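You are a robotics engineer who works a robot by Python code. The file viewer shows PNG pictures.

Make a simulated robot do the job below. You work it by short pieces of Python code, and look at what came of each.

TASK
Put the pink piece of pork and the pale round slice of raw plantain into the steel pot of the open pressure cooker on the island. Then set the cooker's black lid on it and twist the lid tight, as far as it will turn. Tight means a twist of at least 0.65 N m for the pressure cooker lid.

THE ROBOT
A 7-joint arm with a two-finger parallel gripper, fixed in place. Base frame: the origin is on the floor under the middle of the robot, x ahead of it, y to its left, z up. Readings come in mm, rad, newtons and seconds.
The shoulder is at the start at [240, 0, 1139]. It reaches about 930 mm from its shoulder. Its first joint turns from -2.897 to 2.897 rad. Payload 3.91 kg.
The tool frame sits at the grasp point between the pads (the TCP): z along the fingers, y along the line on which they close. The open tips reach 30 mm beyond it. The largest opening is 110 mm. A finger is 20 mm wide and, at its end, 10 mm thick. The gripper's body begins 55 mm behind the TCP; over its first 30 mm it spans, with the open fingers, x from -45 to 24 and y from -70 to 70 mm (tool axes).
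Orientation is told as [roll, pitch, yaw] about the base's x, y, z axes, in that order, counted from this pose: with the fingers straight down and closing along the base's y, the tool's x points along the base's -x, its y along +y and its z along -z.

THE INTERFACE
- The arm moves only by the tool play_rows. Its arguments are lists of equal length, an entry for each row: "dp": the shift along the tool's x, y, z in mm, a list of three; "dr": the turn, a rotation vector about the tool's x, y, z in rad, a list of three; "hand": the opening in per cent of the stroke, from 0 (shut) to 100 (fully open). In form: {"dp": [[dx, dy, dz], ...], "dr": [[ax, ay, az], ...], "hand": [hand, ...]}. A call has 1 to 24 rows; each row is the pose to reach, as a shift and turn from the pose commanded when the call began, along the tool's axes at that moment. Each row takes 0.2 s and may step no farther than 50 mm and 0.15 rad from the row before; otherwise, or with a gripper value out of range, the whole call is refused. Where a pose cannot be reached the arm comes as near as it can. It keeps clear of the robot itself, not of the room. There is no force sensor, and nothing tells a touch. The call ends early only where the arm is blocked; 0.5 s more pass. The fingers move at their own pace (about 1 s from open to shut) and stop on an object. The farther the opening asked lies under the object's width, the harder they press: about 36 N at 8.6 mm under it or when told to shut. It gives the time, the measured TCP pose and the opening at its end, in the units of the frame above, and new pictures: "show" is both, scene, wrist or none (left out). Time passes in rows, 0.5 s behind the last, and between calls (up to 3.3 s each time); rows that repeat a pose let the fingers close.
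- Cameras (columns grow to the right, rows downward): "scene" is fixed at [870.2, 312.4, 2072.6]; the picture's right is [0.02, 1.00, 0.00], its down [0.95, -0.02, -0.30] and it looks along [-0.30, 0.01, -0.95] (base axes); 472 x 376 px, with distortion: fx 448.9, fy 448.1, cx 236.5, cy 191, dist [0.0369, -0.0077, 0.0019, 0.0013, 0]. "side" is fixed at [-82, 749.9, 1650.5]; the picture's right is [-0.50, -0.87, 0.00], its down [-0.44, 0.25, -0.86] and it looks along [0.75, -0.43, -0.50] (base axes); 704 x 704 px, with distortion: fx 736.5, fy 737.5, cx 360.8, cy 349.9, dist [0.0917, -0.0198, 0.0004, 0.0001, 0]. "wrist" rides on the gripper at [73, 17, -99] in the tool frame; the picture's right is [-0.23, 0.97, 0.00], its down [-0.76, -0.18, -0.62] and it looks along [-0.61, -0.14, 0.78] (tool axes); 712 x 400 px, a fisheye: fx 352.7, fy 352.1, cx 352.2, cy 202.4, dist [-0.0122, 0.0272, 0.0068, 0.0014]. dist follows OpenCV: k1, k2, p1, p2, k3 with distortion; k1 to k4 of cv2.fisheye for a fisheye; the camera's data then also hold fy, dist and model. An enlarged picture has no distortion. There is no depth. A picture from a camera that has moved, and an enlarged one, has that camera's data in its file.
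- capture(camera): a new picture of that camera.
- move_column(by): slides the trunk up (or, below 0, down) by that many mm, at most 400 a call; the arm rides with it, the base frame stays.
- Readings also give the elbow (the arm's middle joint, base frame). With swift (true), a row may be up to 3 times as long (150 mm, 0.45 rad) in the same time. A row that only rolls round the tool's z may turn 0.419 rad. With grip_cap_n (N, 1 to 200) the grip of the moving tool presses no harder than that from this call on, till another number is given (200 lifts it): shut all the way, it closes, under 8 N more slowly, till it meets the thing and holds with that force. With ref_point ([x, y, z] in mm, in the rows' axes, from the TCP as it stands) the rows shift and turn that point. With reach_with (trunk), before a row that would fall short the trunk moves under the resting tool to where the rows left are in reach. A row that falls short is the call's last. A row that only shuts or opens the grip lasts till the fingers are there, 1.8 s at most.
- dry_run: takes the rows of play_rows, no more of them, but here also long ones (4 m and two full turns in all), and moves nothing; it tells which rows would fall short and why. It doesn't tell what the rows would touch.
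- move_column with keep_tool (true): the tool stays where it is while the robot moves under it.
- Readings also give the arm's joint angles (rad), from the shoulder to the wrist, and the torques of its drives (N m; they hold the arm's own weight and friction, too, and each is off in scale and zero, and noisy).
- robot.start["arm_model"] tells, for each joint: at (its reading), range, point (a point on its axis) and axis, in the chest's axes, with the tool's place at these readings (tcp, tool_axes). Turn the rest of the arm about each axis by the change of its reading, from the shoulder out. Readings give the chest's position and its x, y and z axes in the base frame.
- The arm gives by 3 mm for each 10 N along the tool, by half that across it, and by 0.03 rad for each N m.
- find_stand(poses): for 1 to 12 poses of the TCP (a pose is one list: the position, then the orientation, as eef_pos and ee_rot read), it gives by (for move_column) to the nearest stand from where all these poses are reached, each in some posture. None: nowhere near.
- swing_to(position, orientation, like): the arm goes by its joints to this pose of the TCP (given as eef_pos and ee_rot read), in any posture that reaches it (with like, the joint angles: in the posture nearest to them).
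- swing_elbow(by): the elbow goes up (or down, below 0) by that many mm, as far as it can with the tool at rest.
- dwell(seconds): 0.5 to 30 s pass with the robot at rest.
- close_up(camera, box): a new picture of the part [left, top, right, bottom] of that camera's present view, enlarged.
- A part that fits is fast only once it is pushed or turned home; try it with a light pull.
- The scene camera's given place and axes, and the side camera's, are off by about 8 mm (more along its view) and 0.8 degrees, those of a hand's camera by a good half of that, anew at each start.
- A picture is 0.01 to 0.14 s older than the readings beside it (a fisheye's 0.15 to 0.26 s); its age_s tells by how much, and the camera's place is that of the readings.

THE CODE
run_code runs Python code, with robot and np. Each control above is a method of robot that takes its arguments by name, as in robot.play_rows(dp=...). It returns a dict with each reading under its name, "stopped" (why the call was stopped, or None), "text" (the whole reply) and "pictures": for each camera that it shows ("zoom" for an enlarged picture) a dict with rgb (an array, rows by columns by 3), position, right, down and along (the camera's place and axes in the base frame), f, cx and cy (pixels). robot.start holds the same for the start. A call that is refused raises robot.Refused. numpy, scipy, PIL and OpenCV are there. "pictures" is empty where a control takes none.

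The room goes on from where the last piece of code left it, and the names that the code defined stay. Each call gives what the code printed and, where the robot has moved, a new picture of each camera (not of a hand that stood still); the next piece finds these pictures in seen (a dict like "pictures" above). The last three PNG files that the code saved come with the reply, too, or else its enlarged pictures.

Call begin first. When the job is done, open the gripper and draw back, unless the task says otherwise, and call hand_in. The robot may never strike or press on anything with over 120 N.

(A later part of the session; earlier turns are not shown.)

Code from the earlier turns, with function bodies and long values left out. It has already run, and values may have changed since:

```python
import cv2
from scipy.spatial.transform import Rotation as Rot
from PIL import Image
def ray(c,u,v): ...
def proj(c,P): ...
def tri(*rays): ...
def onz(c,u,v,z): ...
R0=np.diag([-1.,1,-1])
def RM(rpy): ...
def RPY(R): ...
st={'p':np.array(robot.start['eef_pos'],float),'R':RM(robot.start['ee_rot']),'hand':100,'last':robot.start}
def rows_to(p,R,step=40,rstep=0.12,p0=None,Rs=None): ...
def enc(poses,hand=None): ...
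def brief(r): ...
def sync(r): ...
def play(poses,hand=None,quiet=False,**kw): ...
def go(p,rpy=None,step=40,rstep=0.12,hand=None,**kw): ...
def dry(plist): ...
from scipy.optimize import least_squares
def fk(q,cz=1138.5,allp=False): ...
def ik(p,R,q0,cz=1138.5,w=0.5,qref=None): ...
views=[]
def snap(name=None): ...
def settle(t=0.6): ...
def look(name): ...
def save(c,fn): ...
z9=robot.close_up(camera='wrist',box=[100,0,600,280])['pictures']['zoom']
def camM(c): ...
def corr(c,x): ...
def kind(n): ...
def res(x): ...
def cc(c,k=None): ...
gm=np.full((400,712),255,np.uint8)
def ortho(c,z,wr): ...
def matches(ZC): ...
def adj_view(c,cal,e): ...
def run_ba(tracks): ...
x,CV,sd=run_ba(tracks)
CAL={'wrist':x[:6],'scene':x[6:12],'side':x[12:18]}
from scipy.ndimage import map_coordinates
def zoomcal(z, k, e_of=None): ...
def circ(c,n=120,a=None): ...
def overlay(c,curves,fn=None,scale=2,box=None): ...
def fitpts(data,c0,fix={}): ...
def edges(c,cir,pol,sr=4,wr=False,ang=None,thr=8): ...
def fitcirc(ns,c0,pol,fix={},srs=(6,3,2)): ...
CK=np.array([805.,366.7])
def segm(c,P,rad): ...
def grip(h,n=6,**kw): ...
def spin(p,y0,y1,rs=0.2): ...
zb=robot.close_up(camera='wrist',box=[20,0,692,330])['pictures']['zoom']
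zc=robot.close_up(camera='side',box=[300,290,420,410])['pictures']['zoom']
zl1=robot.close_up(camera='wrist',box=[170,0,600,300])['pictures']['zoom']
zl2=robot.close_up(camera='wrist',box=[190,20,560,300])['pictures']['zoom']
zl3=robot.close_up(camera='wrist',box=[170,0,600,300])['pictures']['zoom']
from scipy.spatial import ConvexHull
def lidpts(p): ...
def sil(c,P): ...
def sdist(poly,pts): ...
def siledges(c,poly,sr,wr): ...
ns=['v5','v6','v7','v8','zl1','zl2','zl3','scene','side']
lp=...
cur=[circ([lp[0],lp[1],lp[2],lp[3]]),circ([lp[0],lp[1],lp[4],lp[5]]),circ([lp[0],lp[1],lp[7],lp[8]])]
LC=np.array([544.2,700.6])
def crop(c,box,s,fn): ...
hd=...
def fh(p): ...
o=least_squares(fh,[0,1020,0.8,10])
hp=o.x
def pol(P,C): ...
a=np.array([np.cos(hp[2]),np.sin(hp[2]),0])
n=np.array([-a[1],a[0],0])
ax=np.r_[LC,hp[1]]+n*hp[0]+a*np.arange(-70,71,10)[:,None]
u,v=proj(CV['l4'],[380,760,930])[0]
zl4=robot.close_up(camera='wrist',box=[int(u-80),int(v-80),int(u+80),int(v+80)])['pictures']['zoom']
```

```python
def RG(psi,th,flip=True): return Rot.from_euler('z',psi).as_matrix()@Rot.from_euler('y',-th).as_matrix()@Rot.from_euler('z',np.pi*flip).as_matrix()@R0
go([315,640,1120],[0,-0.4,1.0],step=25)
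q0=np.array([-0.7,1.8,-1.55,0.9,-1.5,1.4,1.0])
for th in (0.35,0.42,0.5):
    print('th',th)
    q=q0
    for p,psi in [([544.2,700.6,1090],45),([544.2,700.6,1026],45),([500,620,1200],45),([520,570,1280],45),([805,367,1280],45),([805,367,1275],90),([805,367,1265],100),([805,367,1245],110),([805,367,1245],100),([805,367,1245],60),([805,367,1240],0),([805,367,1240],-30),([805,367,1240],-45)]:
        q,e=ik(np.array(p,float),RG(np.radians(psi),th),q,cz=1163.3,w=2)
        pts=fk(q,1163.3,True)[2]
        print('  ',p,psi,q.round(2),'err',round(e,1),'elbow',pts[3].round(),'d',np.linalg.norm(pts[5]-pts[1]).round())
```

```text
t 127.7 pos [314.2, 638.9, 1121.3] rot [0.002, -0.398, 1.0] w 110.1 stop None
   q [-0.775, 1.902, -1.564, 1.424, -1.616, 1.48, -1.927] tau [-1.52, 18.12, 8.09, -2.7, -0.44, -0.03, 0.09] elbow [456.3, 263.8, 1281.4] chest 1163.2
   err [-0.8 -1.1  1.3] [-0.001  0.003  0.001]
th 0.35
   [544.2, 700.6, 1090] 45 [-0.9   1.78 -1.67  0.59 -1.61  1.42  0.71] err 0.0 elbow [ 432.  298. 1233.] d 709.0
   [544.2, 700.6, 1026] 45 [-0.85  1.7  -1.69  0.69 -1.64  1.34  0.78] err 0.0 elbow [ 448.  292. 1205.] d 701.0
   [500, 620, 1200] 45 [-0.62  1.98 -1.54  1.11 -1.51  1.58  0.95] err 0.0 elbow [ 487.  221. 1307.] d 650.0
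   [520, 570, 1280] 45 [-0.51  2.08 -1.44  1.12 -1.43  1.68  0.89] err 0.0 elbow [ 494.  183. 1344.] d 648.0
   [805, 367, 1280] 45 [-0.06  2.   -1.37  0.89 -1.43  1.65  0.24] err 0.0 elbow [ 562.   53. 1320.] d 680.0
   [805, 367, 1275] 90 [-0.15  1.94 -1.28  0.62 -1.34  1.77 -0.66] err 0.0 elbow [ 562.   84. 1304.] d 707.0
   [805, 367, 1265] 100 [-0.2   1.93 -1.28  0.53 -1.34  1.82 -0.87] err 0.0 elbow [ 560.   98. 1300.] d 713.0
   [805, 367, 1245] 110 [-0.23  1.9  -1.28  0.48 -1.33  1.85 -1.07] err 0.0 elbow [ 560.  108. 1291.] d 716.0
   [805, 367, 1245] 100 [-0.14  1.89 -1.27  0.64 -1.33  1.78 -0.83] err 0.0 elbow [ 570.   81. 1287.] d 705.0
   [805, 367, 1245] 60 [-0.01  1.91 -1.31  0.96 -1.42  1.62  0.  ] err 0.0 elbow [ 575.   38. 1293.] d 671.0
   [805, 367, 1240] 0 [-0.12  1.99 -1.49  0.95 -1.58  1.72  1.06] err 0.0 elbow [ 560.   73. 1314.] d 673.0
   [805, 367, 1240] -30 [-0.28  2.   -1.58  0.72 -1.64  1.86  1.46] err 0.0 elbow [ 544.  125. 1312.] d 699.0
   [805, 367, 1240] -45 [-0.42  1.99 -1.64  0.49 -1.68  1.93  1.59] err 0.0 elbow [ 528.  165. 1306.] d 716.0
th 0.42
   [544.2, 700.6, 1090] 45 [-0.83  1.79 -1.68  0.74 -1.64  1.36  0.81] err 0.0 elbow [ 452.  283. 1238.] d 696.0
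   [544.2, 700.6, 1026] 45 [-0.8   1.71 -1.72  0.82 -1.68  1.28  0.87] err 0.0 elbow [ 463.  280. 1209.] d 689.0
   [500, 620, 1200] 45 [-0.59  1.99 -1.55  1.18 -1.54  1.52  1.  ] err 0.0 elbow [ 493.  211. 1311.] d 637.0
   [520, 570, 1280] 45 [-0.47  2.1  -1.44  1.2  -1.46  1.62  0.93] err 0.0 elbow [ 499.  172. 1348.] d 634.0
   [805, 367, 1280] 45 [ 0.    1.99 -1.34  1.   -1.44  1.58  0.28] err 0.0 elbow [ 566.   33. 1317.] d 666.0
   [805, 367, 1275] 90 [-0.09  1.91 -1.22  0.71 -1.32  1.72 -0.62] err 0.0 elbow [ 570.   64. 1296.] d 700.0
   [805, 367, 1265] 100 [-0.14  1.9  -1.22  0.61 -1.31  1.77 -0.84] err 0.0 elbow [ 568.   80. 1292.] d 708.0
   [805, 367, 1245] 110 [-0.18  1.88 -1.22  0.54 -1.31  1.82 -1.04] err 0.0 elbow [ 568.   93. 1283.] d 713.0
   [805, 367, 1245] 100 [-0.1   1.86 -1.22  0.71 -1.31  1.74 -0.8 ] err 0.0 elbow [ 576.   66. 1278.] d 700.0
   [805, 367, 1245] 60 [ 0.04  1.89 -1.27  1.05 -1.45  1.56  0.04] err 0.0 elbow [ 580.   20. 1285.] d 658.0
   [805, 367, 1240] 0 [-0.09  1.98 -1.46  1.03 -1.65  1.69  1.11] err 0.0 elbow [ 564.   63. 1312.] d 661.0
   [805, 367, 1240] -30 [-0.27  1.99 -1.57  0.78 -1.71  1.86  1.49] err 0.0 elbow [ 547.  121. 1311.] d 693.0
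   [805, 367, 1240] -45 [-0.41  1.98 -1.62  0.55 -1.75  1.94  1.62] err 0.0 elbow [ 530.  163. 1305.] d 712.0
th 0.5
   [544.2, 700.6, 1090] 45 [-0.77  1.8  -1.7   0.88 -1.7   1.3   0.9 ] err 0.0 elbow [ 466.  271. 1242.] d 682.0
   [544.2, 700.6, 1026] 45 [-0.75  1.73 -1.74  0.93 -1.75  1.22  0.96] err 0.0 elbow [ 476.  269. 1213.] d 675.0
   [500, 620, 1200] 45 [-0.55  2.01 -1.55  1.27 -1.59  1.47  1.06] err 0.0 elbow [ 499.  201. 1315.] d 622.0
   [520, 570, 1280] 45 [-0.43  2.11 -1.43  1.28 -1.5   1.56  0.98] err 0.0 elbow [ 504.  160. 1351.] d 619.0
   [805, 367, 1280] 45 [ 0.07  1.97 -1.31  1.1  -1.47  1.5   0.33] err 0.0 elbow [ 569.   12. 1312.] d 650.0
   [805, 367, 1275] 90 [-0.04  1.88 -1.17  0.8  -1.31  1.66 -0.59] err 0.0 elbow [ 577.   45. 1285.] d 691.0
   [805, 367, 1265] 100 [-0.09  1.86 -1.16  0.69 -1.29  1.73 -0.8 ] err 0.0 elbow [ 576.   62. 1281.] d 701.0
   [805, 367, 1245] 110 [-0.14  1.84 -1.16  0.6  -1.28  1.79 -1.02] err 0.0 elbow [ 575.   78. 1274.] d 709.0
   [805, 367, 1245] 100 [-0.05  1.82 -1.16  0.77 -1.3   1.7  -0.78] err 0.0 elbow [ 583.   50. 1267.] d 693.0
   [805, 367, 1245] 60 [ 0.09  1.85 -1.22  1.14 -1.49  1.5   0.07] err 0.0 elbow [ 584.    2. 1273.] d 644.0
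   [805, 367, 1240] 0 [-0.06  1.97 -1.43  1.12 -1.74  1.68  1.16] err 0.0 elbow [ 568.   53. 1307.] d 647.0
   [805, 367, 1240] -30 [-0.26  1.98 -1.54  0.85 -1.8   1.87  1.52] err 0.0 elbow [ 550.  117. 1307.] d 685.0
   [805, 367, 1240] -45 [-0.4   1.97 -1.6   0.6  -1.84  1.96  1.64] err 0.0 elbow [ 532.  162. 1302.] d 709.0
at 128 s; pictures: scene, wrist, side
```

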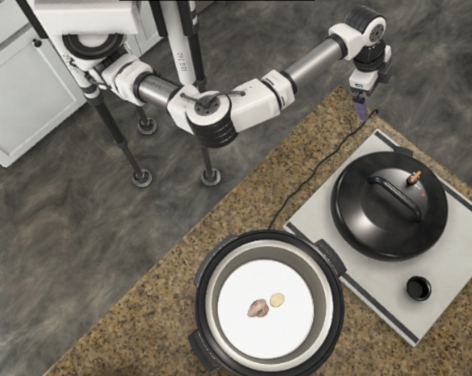

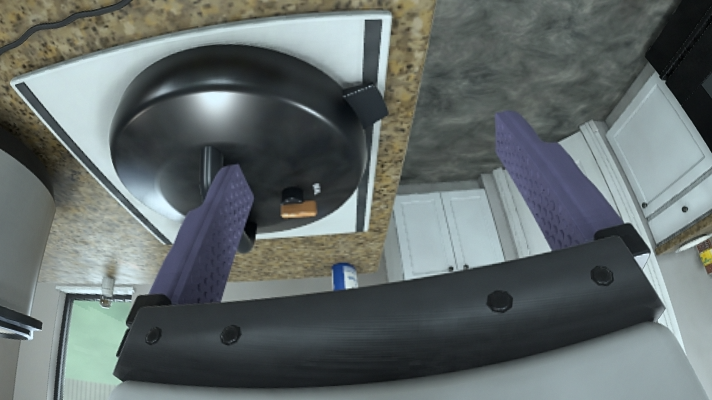

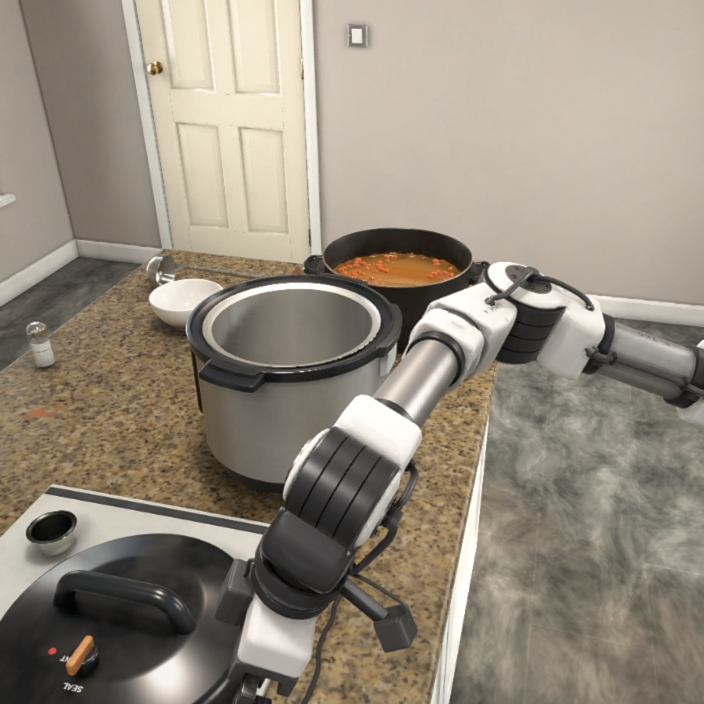

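```python
TH=0.42;PS=0.783
go([470,610,1140],RG(PS,TH,False))
Rb=st['R'].copy();p=st['p'].copy()
play([(p,Rb@Rot.from_rotvec([0,0,a]).as_matrix()) for a in np.linspace(0,np.pi/2,7)[1:]],hand=44)
play([(p,Rb@Rot.from_rotvec([0,0,a]).as_matrix()) for a in np.linspace(np.pi/2,np.pi,7)[1:]])
go([533,690,1095],RG(PS,TH),step=25)
c=look('h1');CV['h1']=corr(c,CAL['wrist'])
zh1=robot.close_up(camera='wrist',box=[170,0,560,300])['pictures']['zoom'];CV['zh1']=corr(zh1,CAL['wrist'])
overlay(CV['zh1'],cur+[ax],'a.png',1);
```

```text
t 129.0 pos [467.5, 608.7, 1143.0] rot [0.006, -0.415, 0.779] w 110.1 stop None
   q [-0.545, 1.916, -1.538, 1.388, -1.62, 1.494, -1.972] tau [-1.81, 18.32, 7.95, -2.73, -0.45, -0.06, 0.14] elbow [508.3, 204.6, 1285.4] chest 1162.8
   err [-2.5 -1.3  3. ] [ 0.     0.007 -0.002]
t 130.7 pos [468.1, 610.6, 1142.5] rot [0.423, 0.005, -0.792] w 48.4 stop None
   q [-0.548, 1.888, -1.506, 1.388, -1.658, 1.52, -0.4] tau [-0.58, 18.36, 8.04, -2.21, -0.48, -0.22, 0.12] elbow [512.5, 209.2, 1276.7] chest 1163.1
   err [-1.9  0.6  2.5] [ 0.006  0.001 -0.004]
t 132.2 pos [468.6, 609.2, 1141.9] rot [0.0, 0.42, -2.36] w 48.4 stop None
   q [-0.552, 1.864, -1.48, 1.382, -1.684, 1.546, 1.162] tau [-1.56, 18.54, 8.13, -2.32, -0.4, -0.07, 0.05] elbow [513.9, 210.8, 1268.5] chest 1163.1
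   err [-1.4 -0.8  1.9] [ 0.     0.    -0.001]
t 133.7 pos [531.6, 689.8, 1098.8] rot [-0.004, 0.422, -2.357] w 48.4 stop None
   q [-0.771, 1.768, -1.566, 0.874, -1.742, 1.426, 0.874] tau [-1.03, 21.44, 6.32, -0.93, -0.43, -0.32, 0.16] elbow [468.1, 271.2, 1230.9] chest 1163.1
   err [-1.4 -0.2  3.8] [0.004 0.001 0.003]
h1 [531.6, 689.8, 1098.7] [-0.004, 0.423, -2.359] [-1.4 -0.2  3.7]
at 134 s; pictures: scene, wrist, side, a.png
```

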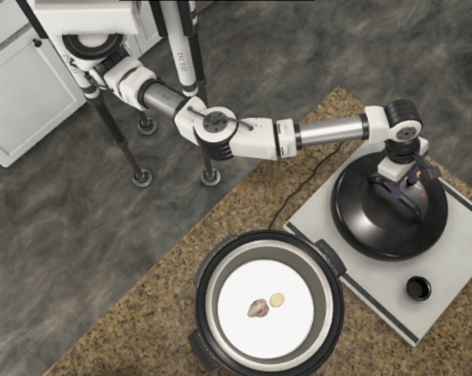

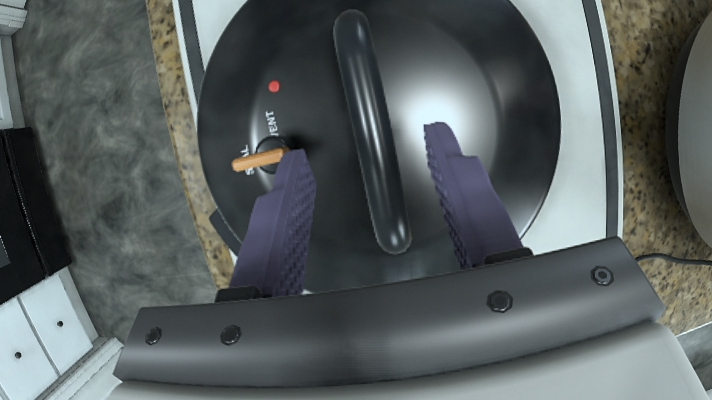

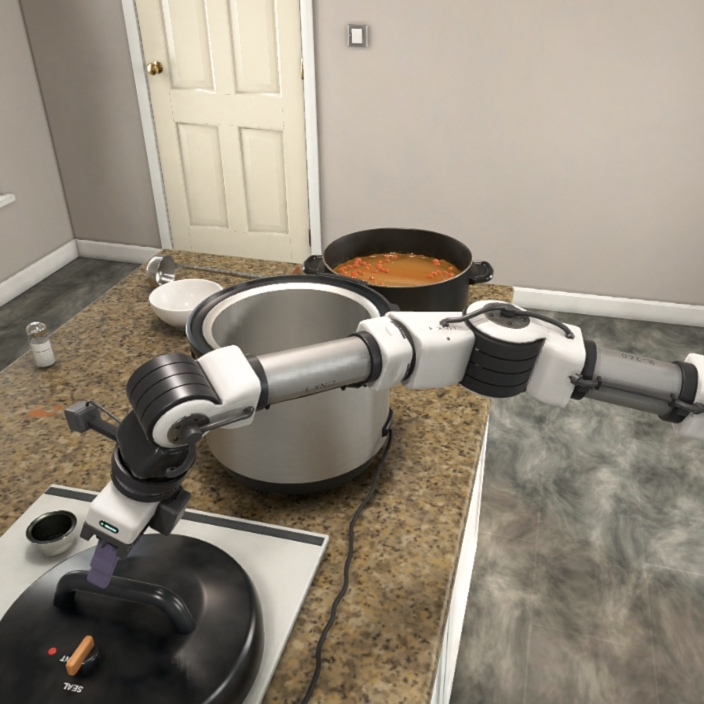

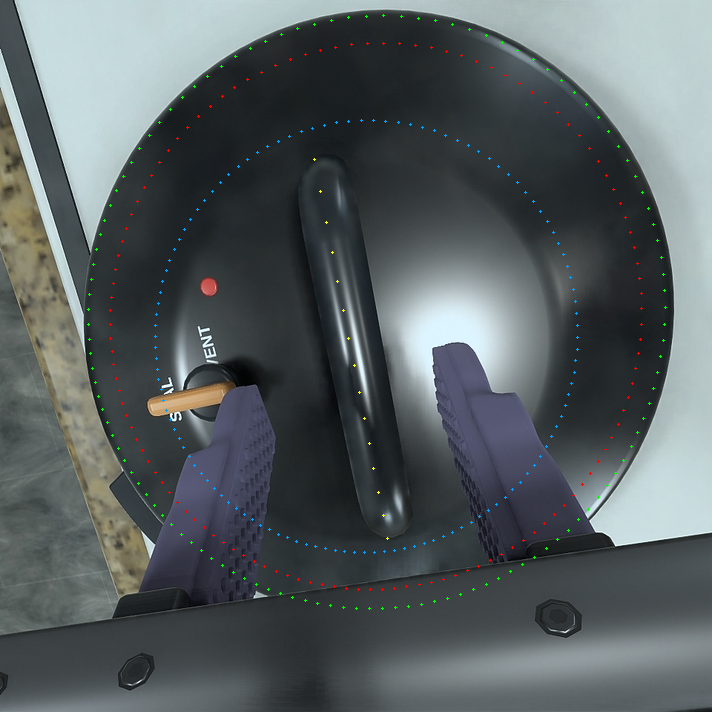

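```python
st['p']=st['p']+np.array([-1.6,-0.4,2.5])
go([544.2,700.6,1065],step=12)
r=go([544.2,700.6,1026],step=8)
c=look('h2');CV['h2']=corr(c,CAL['wrist']);print(st['last']['joint torques'])
zz=robot.close_up(camera='side',box=[20,480,240,700])
```

```text
t 135.4 pos [545.3, 700.4, 1065.9] rot [-0.003, 0.42, -2.356] w 48.4 stop None
   q [-0.806, 1.719, -1.588, 0.791, -1.761, 1.372, 0.834] tau [-0.85, 22.35, 6.05, -0.81, -0.4, -0.31, 0.15] elbow [461.3, 280.7, 1213.9] chest 1163.1
   err [ 1.1 -0.2  0.9] [0.002 0.002 0.004]
t 136.9 pos [543.9, 699.9, 1027.0] rot [-0.004, 0.424, -2.358] w 48.4 stop None
   q [-0.789, 1.67, -1.613, 0.829, -1.787, 1.323, 0.869] tau [-1.33, 22.14, 6.42, -1.27, -0.28, -0.28, 0.08] elbow [464.3, 280.8, 1198.5] chest 1163.1
   err [-0.3 -0.7  1. ] [ 0.005 -0.     0.002]
h2 [543.9, 700.1, 1026.7] [-0.004, 0.424, -2.36] [-0.3 -0.5  0.7]
[-1.28, 22.08, 6.37, -1.04, -0.32, -0.24, 0.12]
at 137 s; pictures: scene, wrist, side, 201_zoom.png
```

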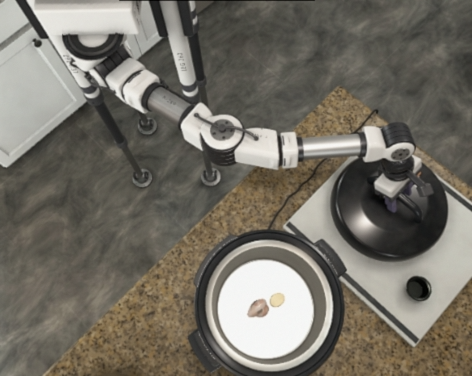

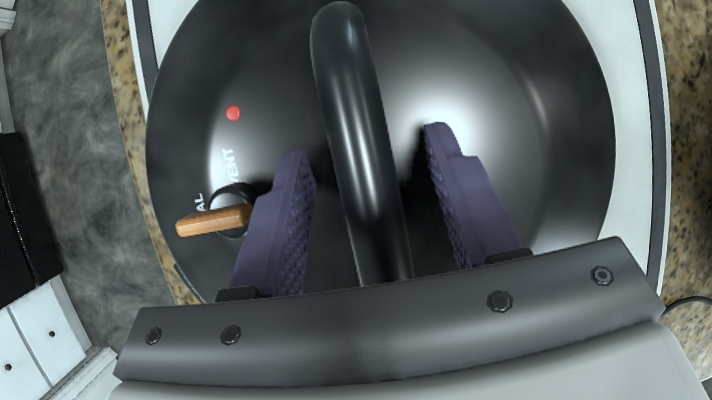

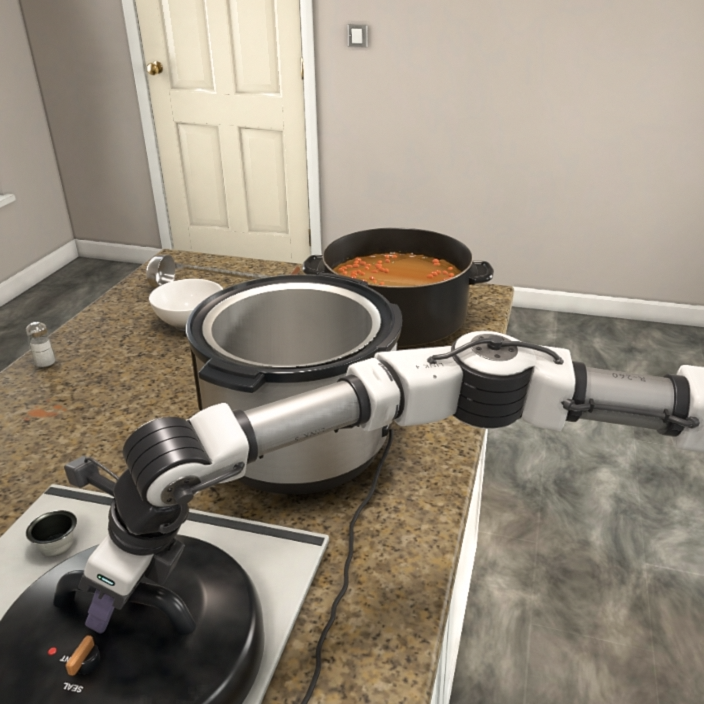

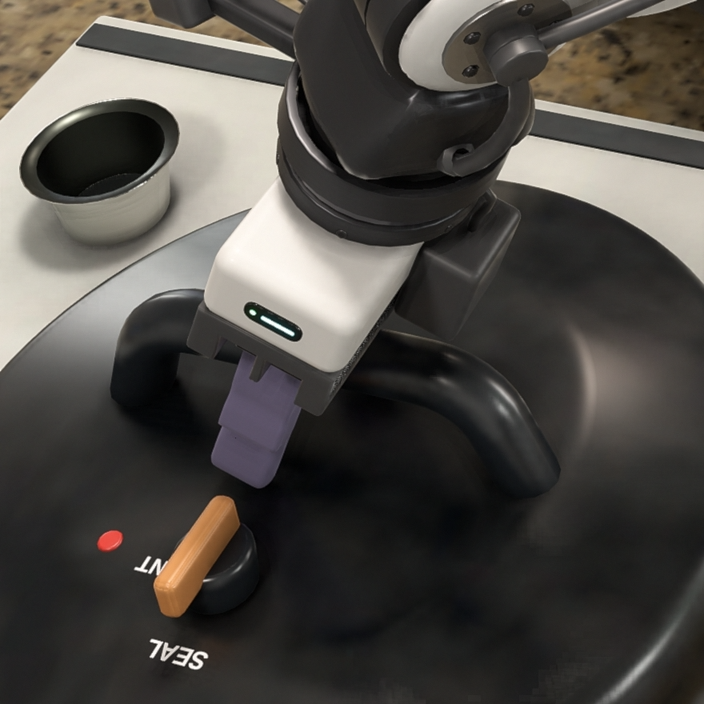

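```python
play([(st['p'],st['R'])]*7,hand=[36,29,23,18,10,0,0],grip_cap_n=200)
c=look('h3');CV['h3']=corr(c,CAL['wrist']);brief(st['last'])
Pg=np.array(st['last']['eef_pos']);Rg=RM(st['last']['ee_rot'])
go(st['p']+[0,0,28],step=5)
c=look('h4');CV['h4']=corr(c,CAL['wrist']);brief(st['last'])
d=cv2.absdiff(CV['h3']['rgb'],CV['h4']['rgb'])
Image.fromarray(np.vstack([CV['h3']['rgb'],(CV['h3']['rgb']//2+CV['h4']['rgb']//2)])).save('a.png')
```

```text
t 139.6 pos [544.1, 699.8, 1026.7] rot [-0.004, 0.424, -2.36] w 20.8 stop None
   q [-0.789, 1.67, -1.614, 0.829, -1.787, 1.323, 0.869] tau [-2.93, 21.6, 6.62, -0.07, 0.17, -0.19, 0.12] elbow [464.3, 280.8, 1198.5] chest 1163.1
   err [-0.1 -0.8  0.7] [ 0.005 -0.     0.   ]
h3 [544.1, 699.8, 1026.7] [-0.004, 0.424, -2.36] [-0.1 -0.8  0.7]
t 140.2 pos [544.1, 699.8, 1026.7] rot [-0.004, 0.424, -2.36] w 20.8 stop None
   q [-0.789, 1.67, -1.614, 0.829, -1.787, 1.323, 0.869] tau [-2.86, 21.62, 6.68, -0.06, 0.19, -0.18, 0.11] elbow [464.3, 280.8, 1198.5] chest 1163.1
t 142.4 pos [544.6, 700.6, 1052.9] rot [-0.002, 0.423, -2.358] w 20.8 stop None
   q [-0.801, 1.707, -1.597, 0.808, -1.766, 1.36, 0.85] tau [-1.31, 29.4, 8.94, -1.32, -0.9, -0.77, 0.11] elbow [463.4, 280.4, 1209.6] chest 1162.1
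   err [ 0.4  0.  -1.1] [ 0.003 -0.001  0.001]
h4 [544.6, 700.6, 1052.9] [-0.002, 0.423, -2.358] [ 0.4  0.  -1.1]
t 143.0 pos [544.6, 700.6, 1052.9] rot [-0.002, 0.423, -2.358] w 20.8 stop None
   q [-0.801, 1.707, -1.597, 0.808, -1.766, 1.36, 0.85] tau [-1.27, 29.01, 8.91, -1.43, -0.97, -0.83, 0.12] elbow [463.4, 280.4, 1209.6] chest 1162.1
at 143 s; pictures: scene, wrist, side, a.png
```

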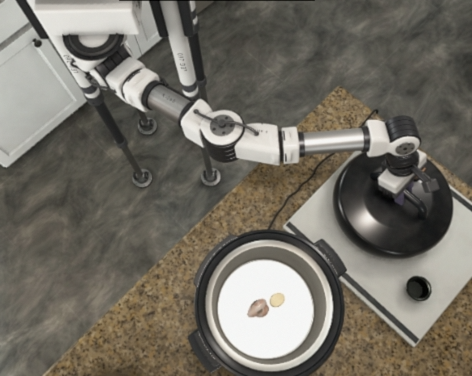

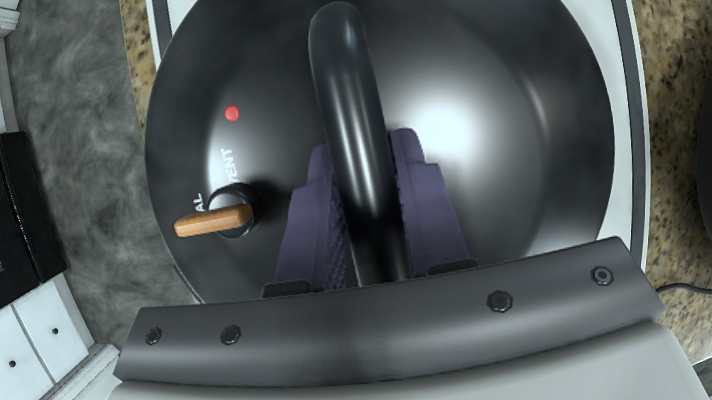

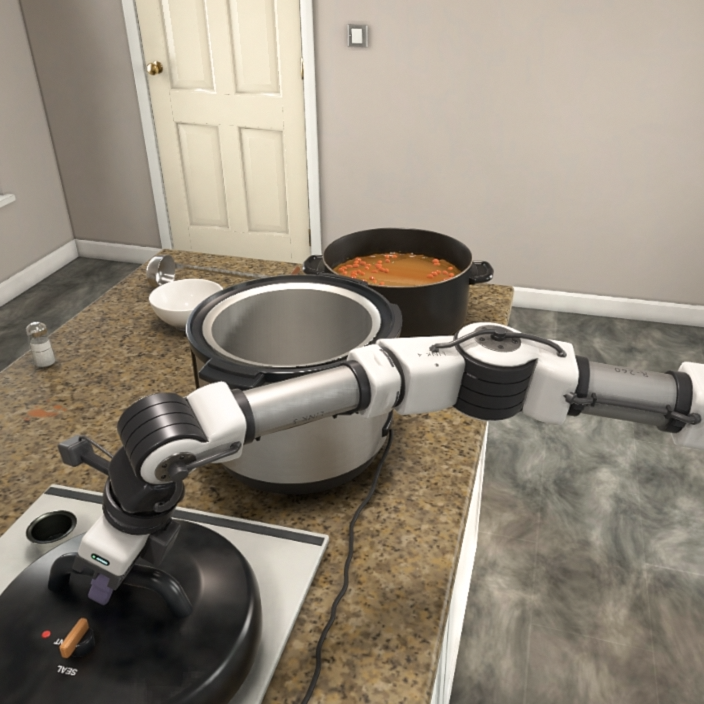

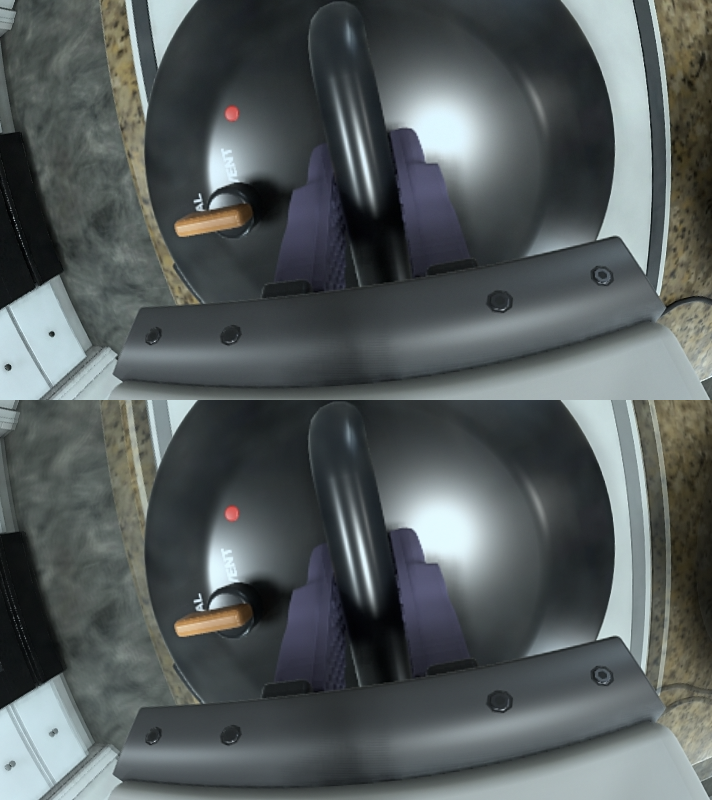

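```python
dry([([535,685,1110],RG(PS,TH)),([505,620,1200],RG(PS,TH)),([510,590,1290],RG(PS,TH)),([700,440,1290],RG(1.1,TH)),([805,367,1285],RG(1.4,TH)),([805,367,1270],RG(1.66,TH)),([805,367,1240],RG(1.66,TH))])
play(rows_to([535,685,1110],RG(PS,TH),15))
play(rows_to([505,620,1200],RG(PS,TH),20))
play(rows_to([510,590,1290],RG(PS,TH),20))
```

```text
every row is in reach
t 144.4 pos [535.5, 685.5, 1108.8] rot [-0.002, 0.423, -2.358] w 20.8 stop None
   q [-0.757, 1.787, -1.562, 0.887, -1.73, 1.438, 0.871] tau [-1.58, 27.89, 9.32, -1.84, -1.08, -0.87, 0.15] elbow [469.2, 267.0, 1239.4] chest 1162.1
   err [ 0.5  0.5 -1.2] [ 0.003 -0.001  0.001]
t 146.0 pos [504.6, 619.8, 1199.3] rot [-0.002, 0.423, -2.358] w 20.8 stop None
   q [-0.588, 1.909, -1.426, 1.185, -1.665, 1.6, 0.997] tau [-1.85, 24.0, 10.8, -2.77, -1.22, -0.76, 0.09] elbow [501.6, 219.4, 1288.1] chest 1162.6
   err [-0.4 -0.2 -0.7] [ 0.003 -0.001  0.001]
t 147.4 pos [509.2, 589.6, 1290.3] rot [-0.002, 0.423, -2.358] w 20.8 stop None
   q [-0.571, 2.037, -1.351, 1.1, -1.585, 1.71, 0.913] tau [-0.72, 22.93, 9.64, -2.81, -1.14, -0.82, 0.16] elbow [487.3, 200.8, 1332.4] chest 1162.6
   err [-0.8 -0.4  0.3] [ 0.003 -0.001  0.001]
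at 147 s; pictures: scene, wrist, side
```

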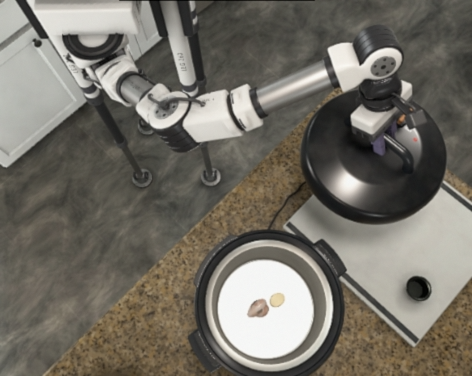

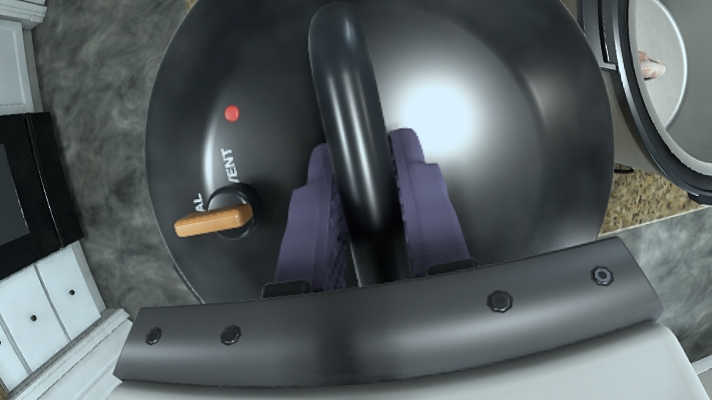

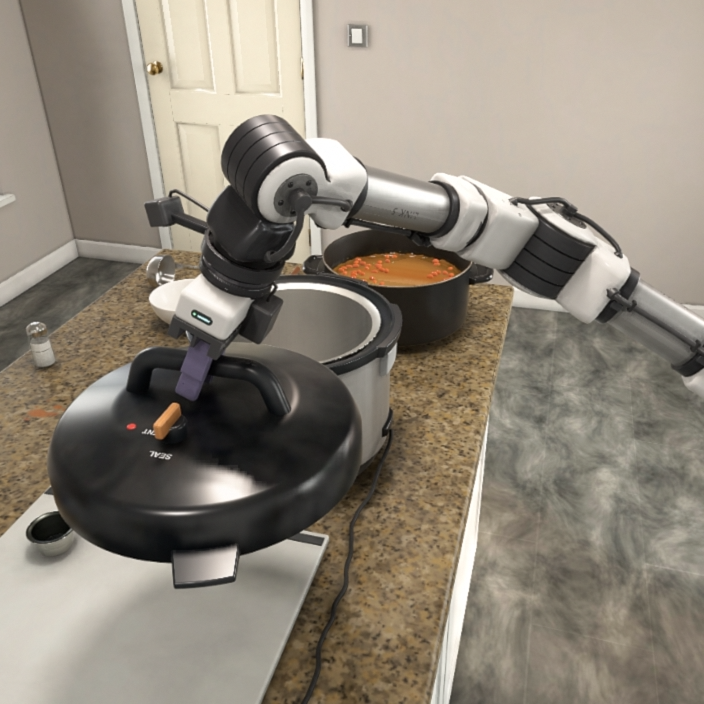

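```python
play(rows_to([700,440,1290],RG(1.15,TH),22,0.06))
play(rows_to([805.8,366.6,1282],RG(1.5,TH),18,0.06))
play(rows_to([805.8,366.6,1268],RG(1.70,TH),5,0.05))
r=settle();brief(r)
def fitlid(verbose=True,tilt=True):
    L=st['last'];P=np.array(L['eef_pos']);
    zs_=corr(robot.close_up(camera='side',box=[170,200,430,460])['pictures']['zoom'],CAL['side'])
    zc_=corr(robot.close_up(camera='scene',box=[170,196,370,376])['pictures']['zoom'],CAL['scene'])
    return zs_,zc_
def lid_world(L):
    P=np.array(L['eef_pos']);R=RM(L['ee_rot']); return lambda X:(R@Rg.T@(X-Pg).T).T+P
zs_,zc_=fitlid();T=lid_world(st['last'])
print('lid bottom centre',T(np.array([[*LC,924.3]])),'axis',T(np.array([[*LC,925.3]]))-T(np.array([[*LC,924.3]])))
cw=[T(x) for x in cur]+[circ([805.3,366.7,1141,150])]
overlay(zs_,cw,'a.png',1.5);overlay(zc_,cw,'b.png',2);
```

```text
t 150.2 pos [700.7, 440.0, 1290.5] rot [0.002, 0.42, -1.994] w 20.8 stop None
   q [-0.093, 1.925, -1.168, 1.154, -1.471, 1.655, 0.194] tau [-1.05, 23.4, 10.95, -1.41, -0.23, -1.28, 0.16] elbow [566.3, 62.5, 1301.4] chest 1162.6
   err [0.7 0.  0.5] [-0.001 -0.002 -0.003]
t 152.2 pos [805.4, 366.9, 1281.0] rot [-0.001, 0.419, -1.646] w 20.8 stop None
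   q [-0.096, 1.895, -1.143, 0.735, -1.419, 1.74, -0.534] tau [-0.78, 26.07, 8.55, 0.93, 0.71, -1.11, 0.15] elbow [569.9, 63.6, 1291.3] chest 1162.6
   err [-0.4  0.3 -1. ] [-0.001  0.001 -0.004]
t 153.5 pos [807.8, 367.3, 1267.2] rot [-0.001, 0.421, -1.447] w 20.8 stop None
   q [-0.141, 1.88, -1.141, 0.632, -1.398, 1.787, -0.777] tau [-1.05, 27.01, 7.61, 1.58, 0.99, -0.85, 0.16] elbow [567.4, 77.8, 1287.0] chest 1162.6
   err [ 2.   0.7 -0.8] [ 0.001  0.001 -0.005]
t 154.1 pos [807.8, 367.1, 1267.3] rot [-0.001, 0.418, -1.447] w 20.8 stop None
   q [-0.14, 1.881, -1.141, 0.634, -1.398, 1.789, -0.777] tau [-1.31, 27.06, 7.71, 1.39, 1.03, -0.86, 0.13] elbow [567.4, 77.8, 1287.0] chest 1162.6
lid bottom centre [[ 807.58251166  367.09363061 1164.89705738]] axis [[-0.00345451  0.00561806  0.99997825]]
at 154 s; pictures: scene, wrist, side, a.png, b.png
```

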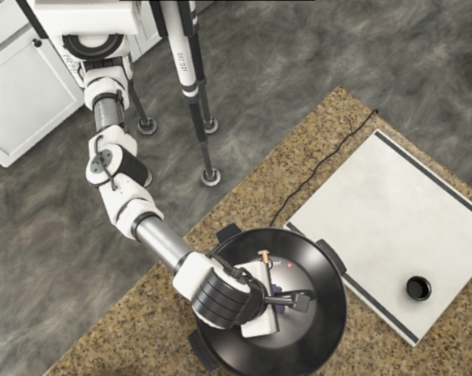

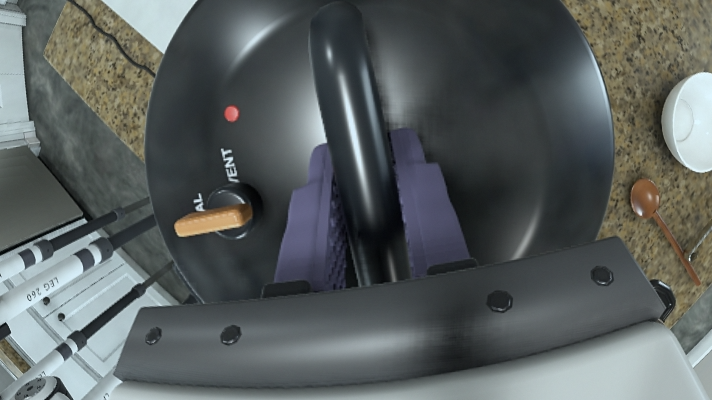

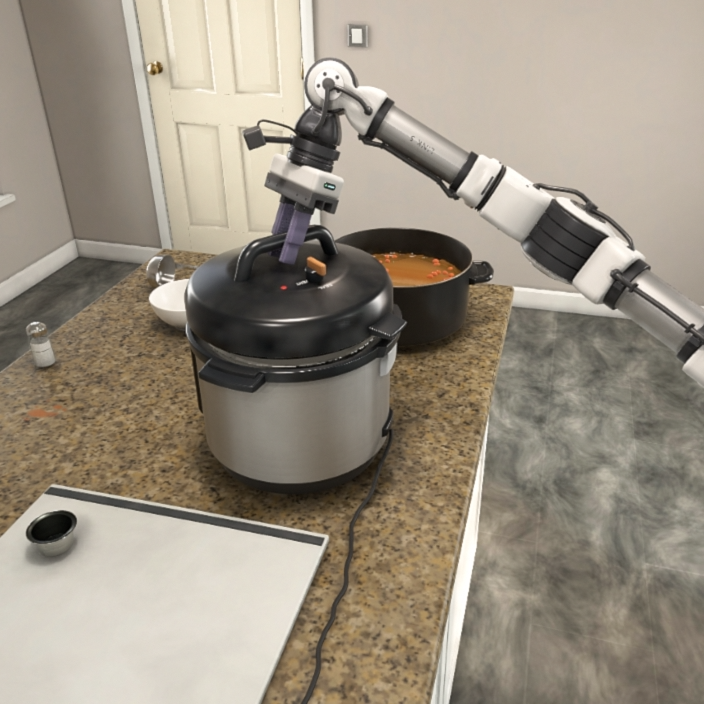

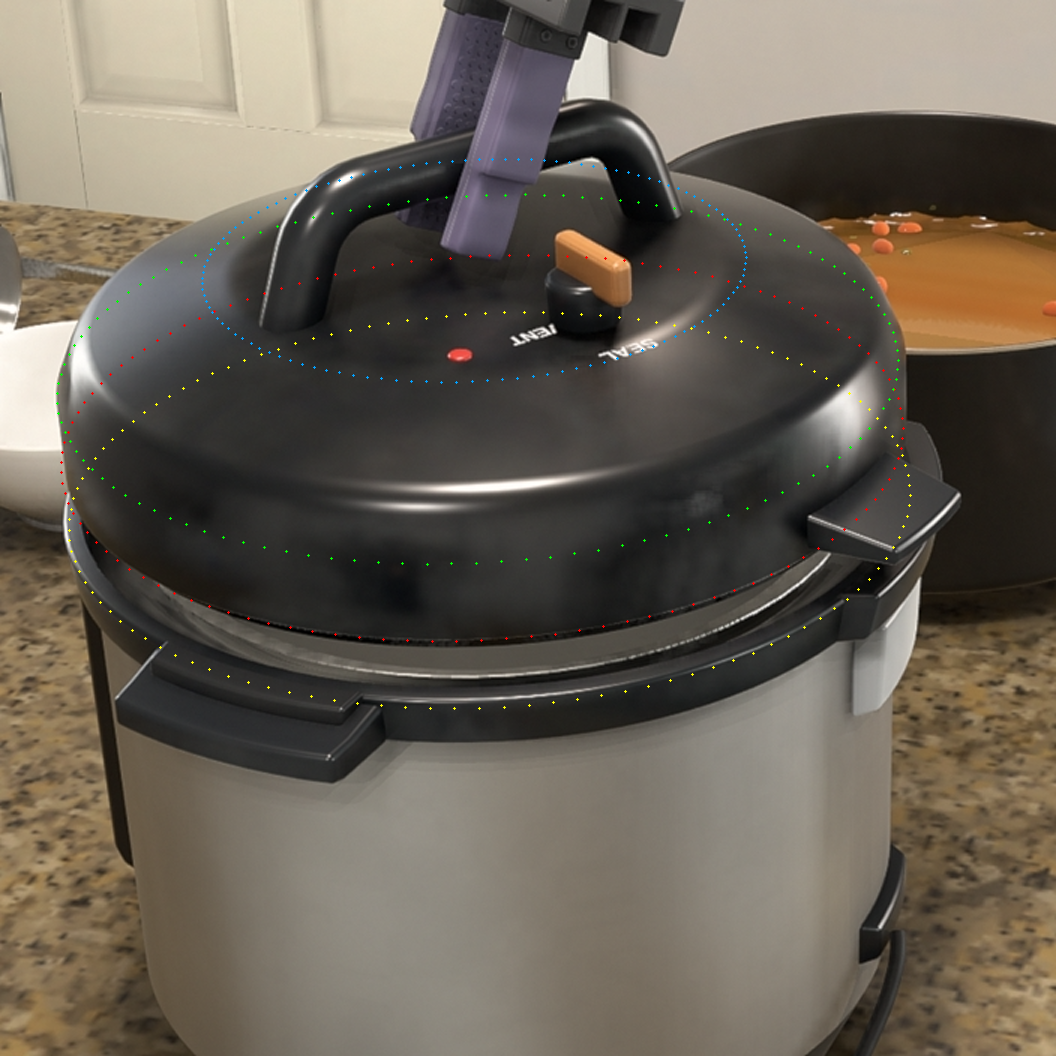

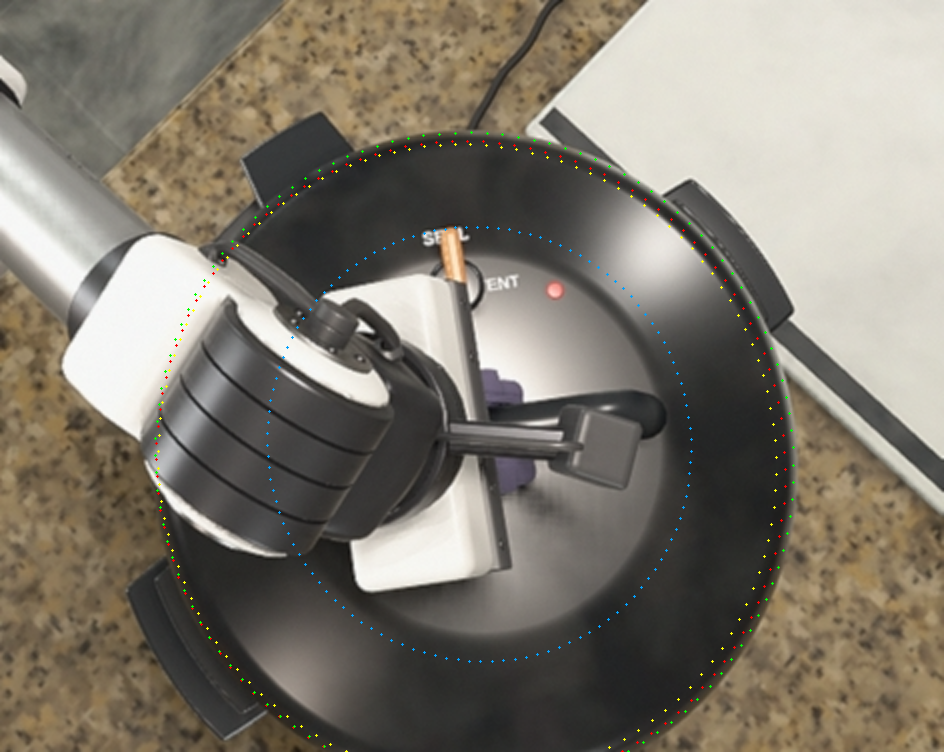

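```python
SIG=np.array([0.3,0.25,0.15,0.25,0.05,0.05,0.035])
def jac(L):
    p,R,pts,axs=fk(np.array(L['joint angles']),L['chest position'][2],True)
    return np.vstack([np.cross(axs,p-pts).T,axs.T])
def tau_avg(n=3):
    T=[]
    for i in range(n): L=settle(0.5);T.append(L['joint torques'])
    return np.mean(T,0),L
def wrench(tau,L,tau0):
    J=jac(L).copy();J[:3]/=1000
    W=np.linalg.lstsq(J.T/SIG[:,None],-(np.array(tau)-tau0)/SIG,rcond=None)[0]
    return W   # external wrench on the tool
PSI=1.70
tx,ty=804.6,366.4
go([tx,ty,1256],RG(PSI,TH),step=4)
tau0,L=tau_avg(4);print(tau0.round(2))
for z in np.arange(1253,1236,-1.5):
    go([tx,ty,z],RG(PSI,TH),quiet=True); t,L=tau_avg(2);W=wrench(t,L,tau0)
    print(z,L['eef_pos'],L['ee_rot'],'F',W[:3].round(1),'M',W[3:].round(2))
    if W[2]>6 or np.hypot(*W[:2])>8: break
zs_,zc_=fitlid();save(zs_,'a.png')
```

```text
t 155.6 pos [806.2, 367.1, 1255.4] rot [-0.003, 0.418, -1.438] w 20.8 stop None
   q [-0.113, 1.855, -1.14, 0.695, -1.393, 1.772, -0.757] tau [-1.34, 26.86, 8.24, 1.23, 1.01, -0.86, 0.11] elbow [576.3, 71.6, 1278.1] chest 1162.6
   err [ 1.6  0.7 -0.6] [-0.002  0.002  0.005]
[-1.26 26.8   8.27  1.3   1.   -0.87  0.12]
1253.0 [804.6, 365.5, 1253.2] [-0.003, 0.418, -1.438] F [-1.6  0.8 -0.2] M [-0.08 -0.03 -0.01]
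1251.5 [804.5, 365.5, 1253.2] [-0.003, 0.418, -1.438] F [0.7 3.2 3.7] M [ 0.04 -0.2  -0.16]
1250.0 [804.5, 365.5, 1253.2] [-0.003, 0.418, -1.438] F [1.5 1.8 5.5] M [-0.03 -0.05 -0.05]
1248.5 [804.5, 365.5, 1253.2] [-0.003, 0.418, -1.438] F [ 3.1  3.4 10.7] M [-0.35  0.41  0.19]
at 163 s; pictures: scene, wrist, side, a.png
```

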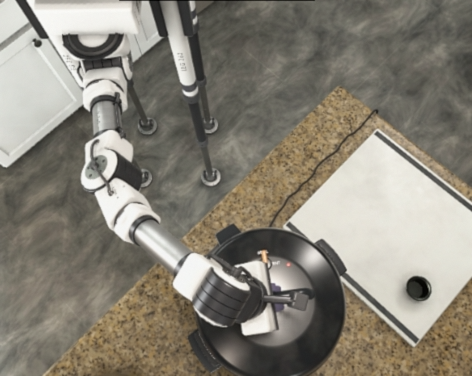

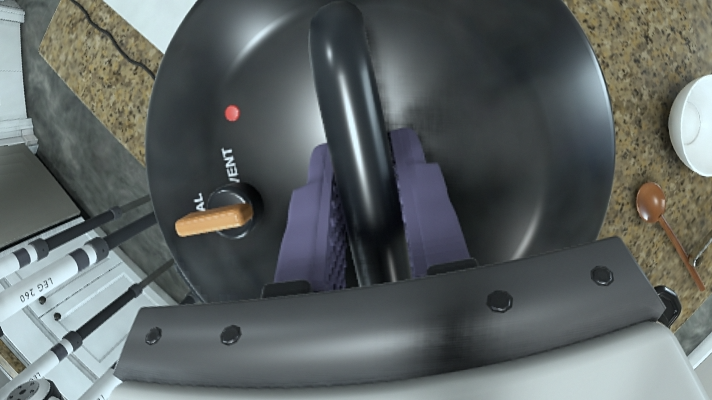

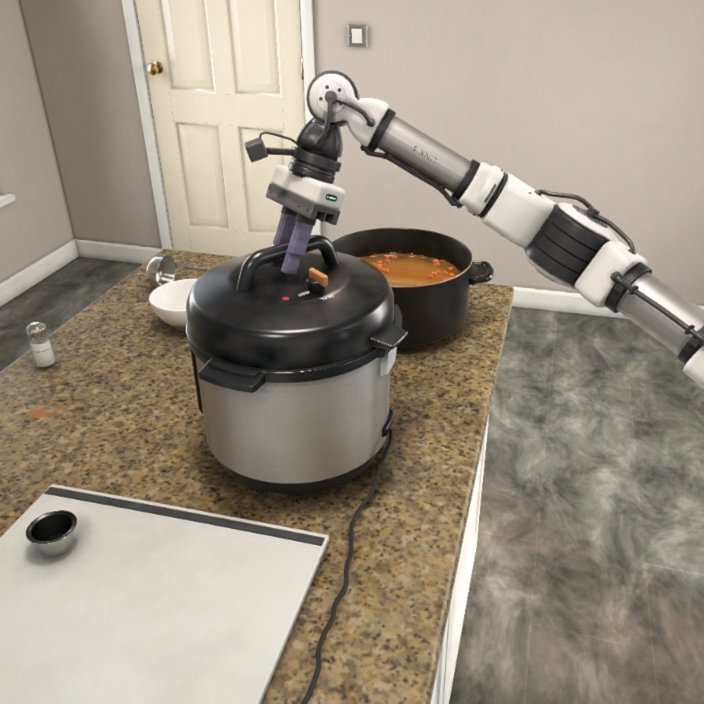

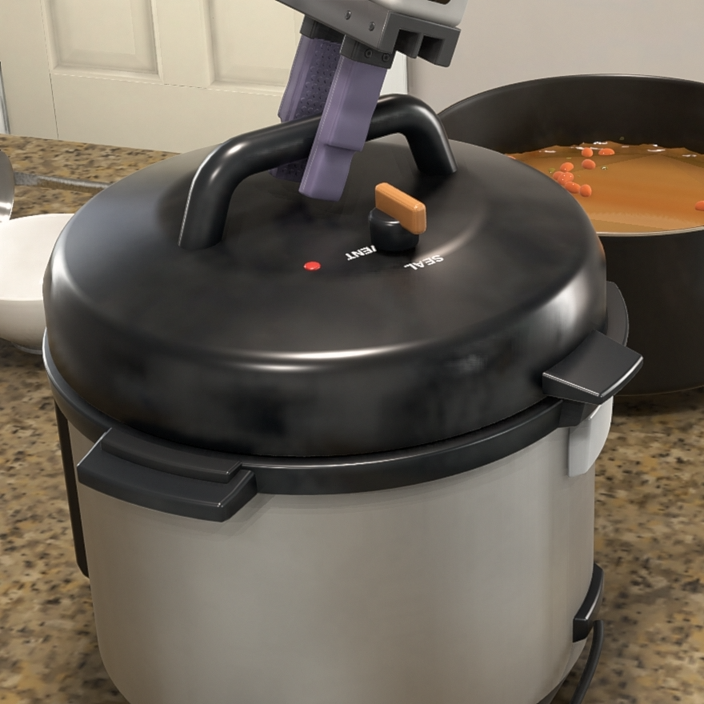

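```python
def psi_of(L):
    R=RM(L['ee_rot']);y=R[:,1];return float(np.arctan2(y[0],-y[1]))
LOG=[]
def tstep(psi,z,n=2):
    global PSI
    go([tx,ty,z],RG(psi,TH),quiet=True,rstep=0.04);PSI=psi
    t,L=tau_avg(n);W=wrench(t,L,tau0);LOG.append((psi,z,t,L))
    print(round(psi,3),z,'meas',round(psi_of(L),3),L['eef_pos'],'w',L['grip_width'],'tau',t.round(2),'F',W[:3].round(1),'M',W[3:].round(2))
    return t,L,W
for psi in np.arange(1.64,1.25,-0.06):
    t,L,W=tstep(psi,1247.5)
    if abs(t[6]-0.12)>0.5 or abs(psi_of(L)-psi)>0.03: break
zs_,zc_=fitlid();save(zs_,'a.png')
```

```text
1.64 1247.5 meas 1.649 [804.6, 365.5, 1253.1] w 20.8 tau [-0.34 19.55  5.22  0.77  0.38  0.64  0.14] F [ 2.6  3.8 12. ] M [-0.17  0.08  0.05]
1.58 1247.5 meas 1.586 [804.6, 365.5, 1253.1] w 20.8 tau [-0.58 20.44  6.03  0.64  0.46  0.32  0.09] F [0.4 2.6 9.2] M [-0.05 -0.15 -0.11]
1.52 1247.5 meas 1.522 [804.6, 365.5, 1253.1] w 20.8 tau [-0.41 19.08  5.47  1.03  0.4   0.62  0.18] F [ 4.4  5.2 13. ] M [-0.57  0.51  0.28]
1.46 1247.5 meas 1.47 [804.6, 365.5, 1253.0] w 20.8 tau [-1.   19.12  5.64  1.38  0.76  1.02  0.24] F [ 6.7  5.9 13.1] M [-0.58  0.53  0.34]
1.4 1247.5 meas 1.409 [804.6, 365.5, 1253.0] w 20.8 tau [-0.36 20.15  6.4   0.39  0.24  0.28  0.27] F [1.1 3.9 9.4] M [-0.28  0.23  0.24]
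1.34 1247.5 meas 1.353 [804.6, 365.5, 1252.9] w 20.8 tau [-0.7  18.9   5.83  0.74  0.46  0.66  0.36] F [ 3.3  4.7 11.9] M [-0.44  0.34  0.36]
1.28 1247.5 meas 1.296 [804.6, 365.5, 1252.9] w 20.8 tau [ 0.26 18.8   5.84  0.37  0.27  0.9   0.45] F [ 3.1  6.4 11.7] M [-0.45  0.35  0.45]
at 175 s; pictures: scene, wrist, side, a.png
```

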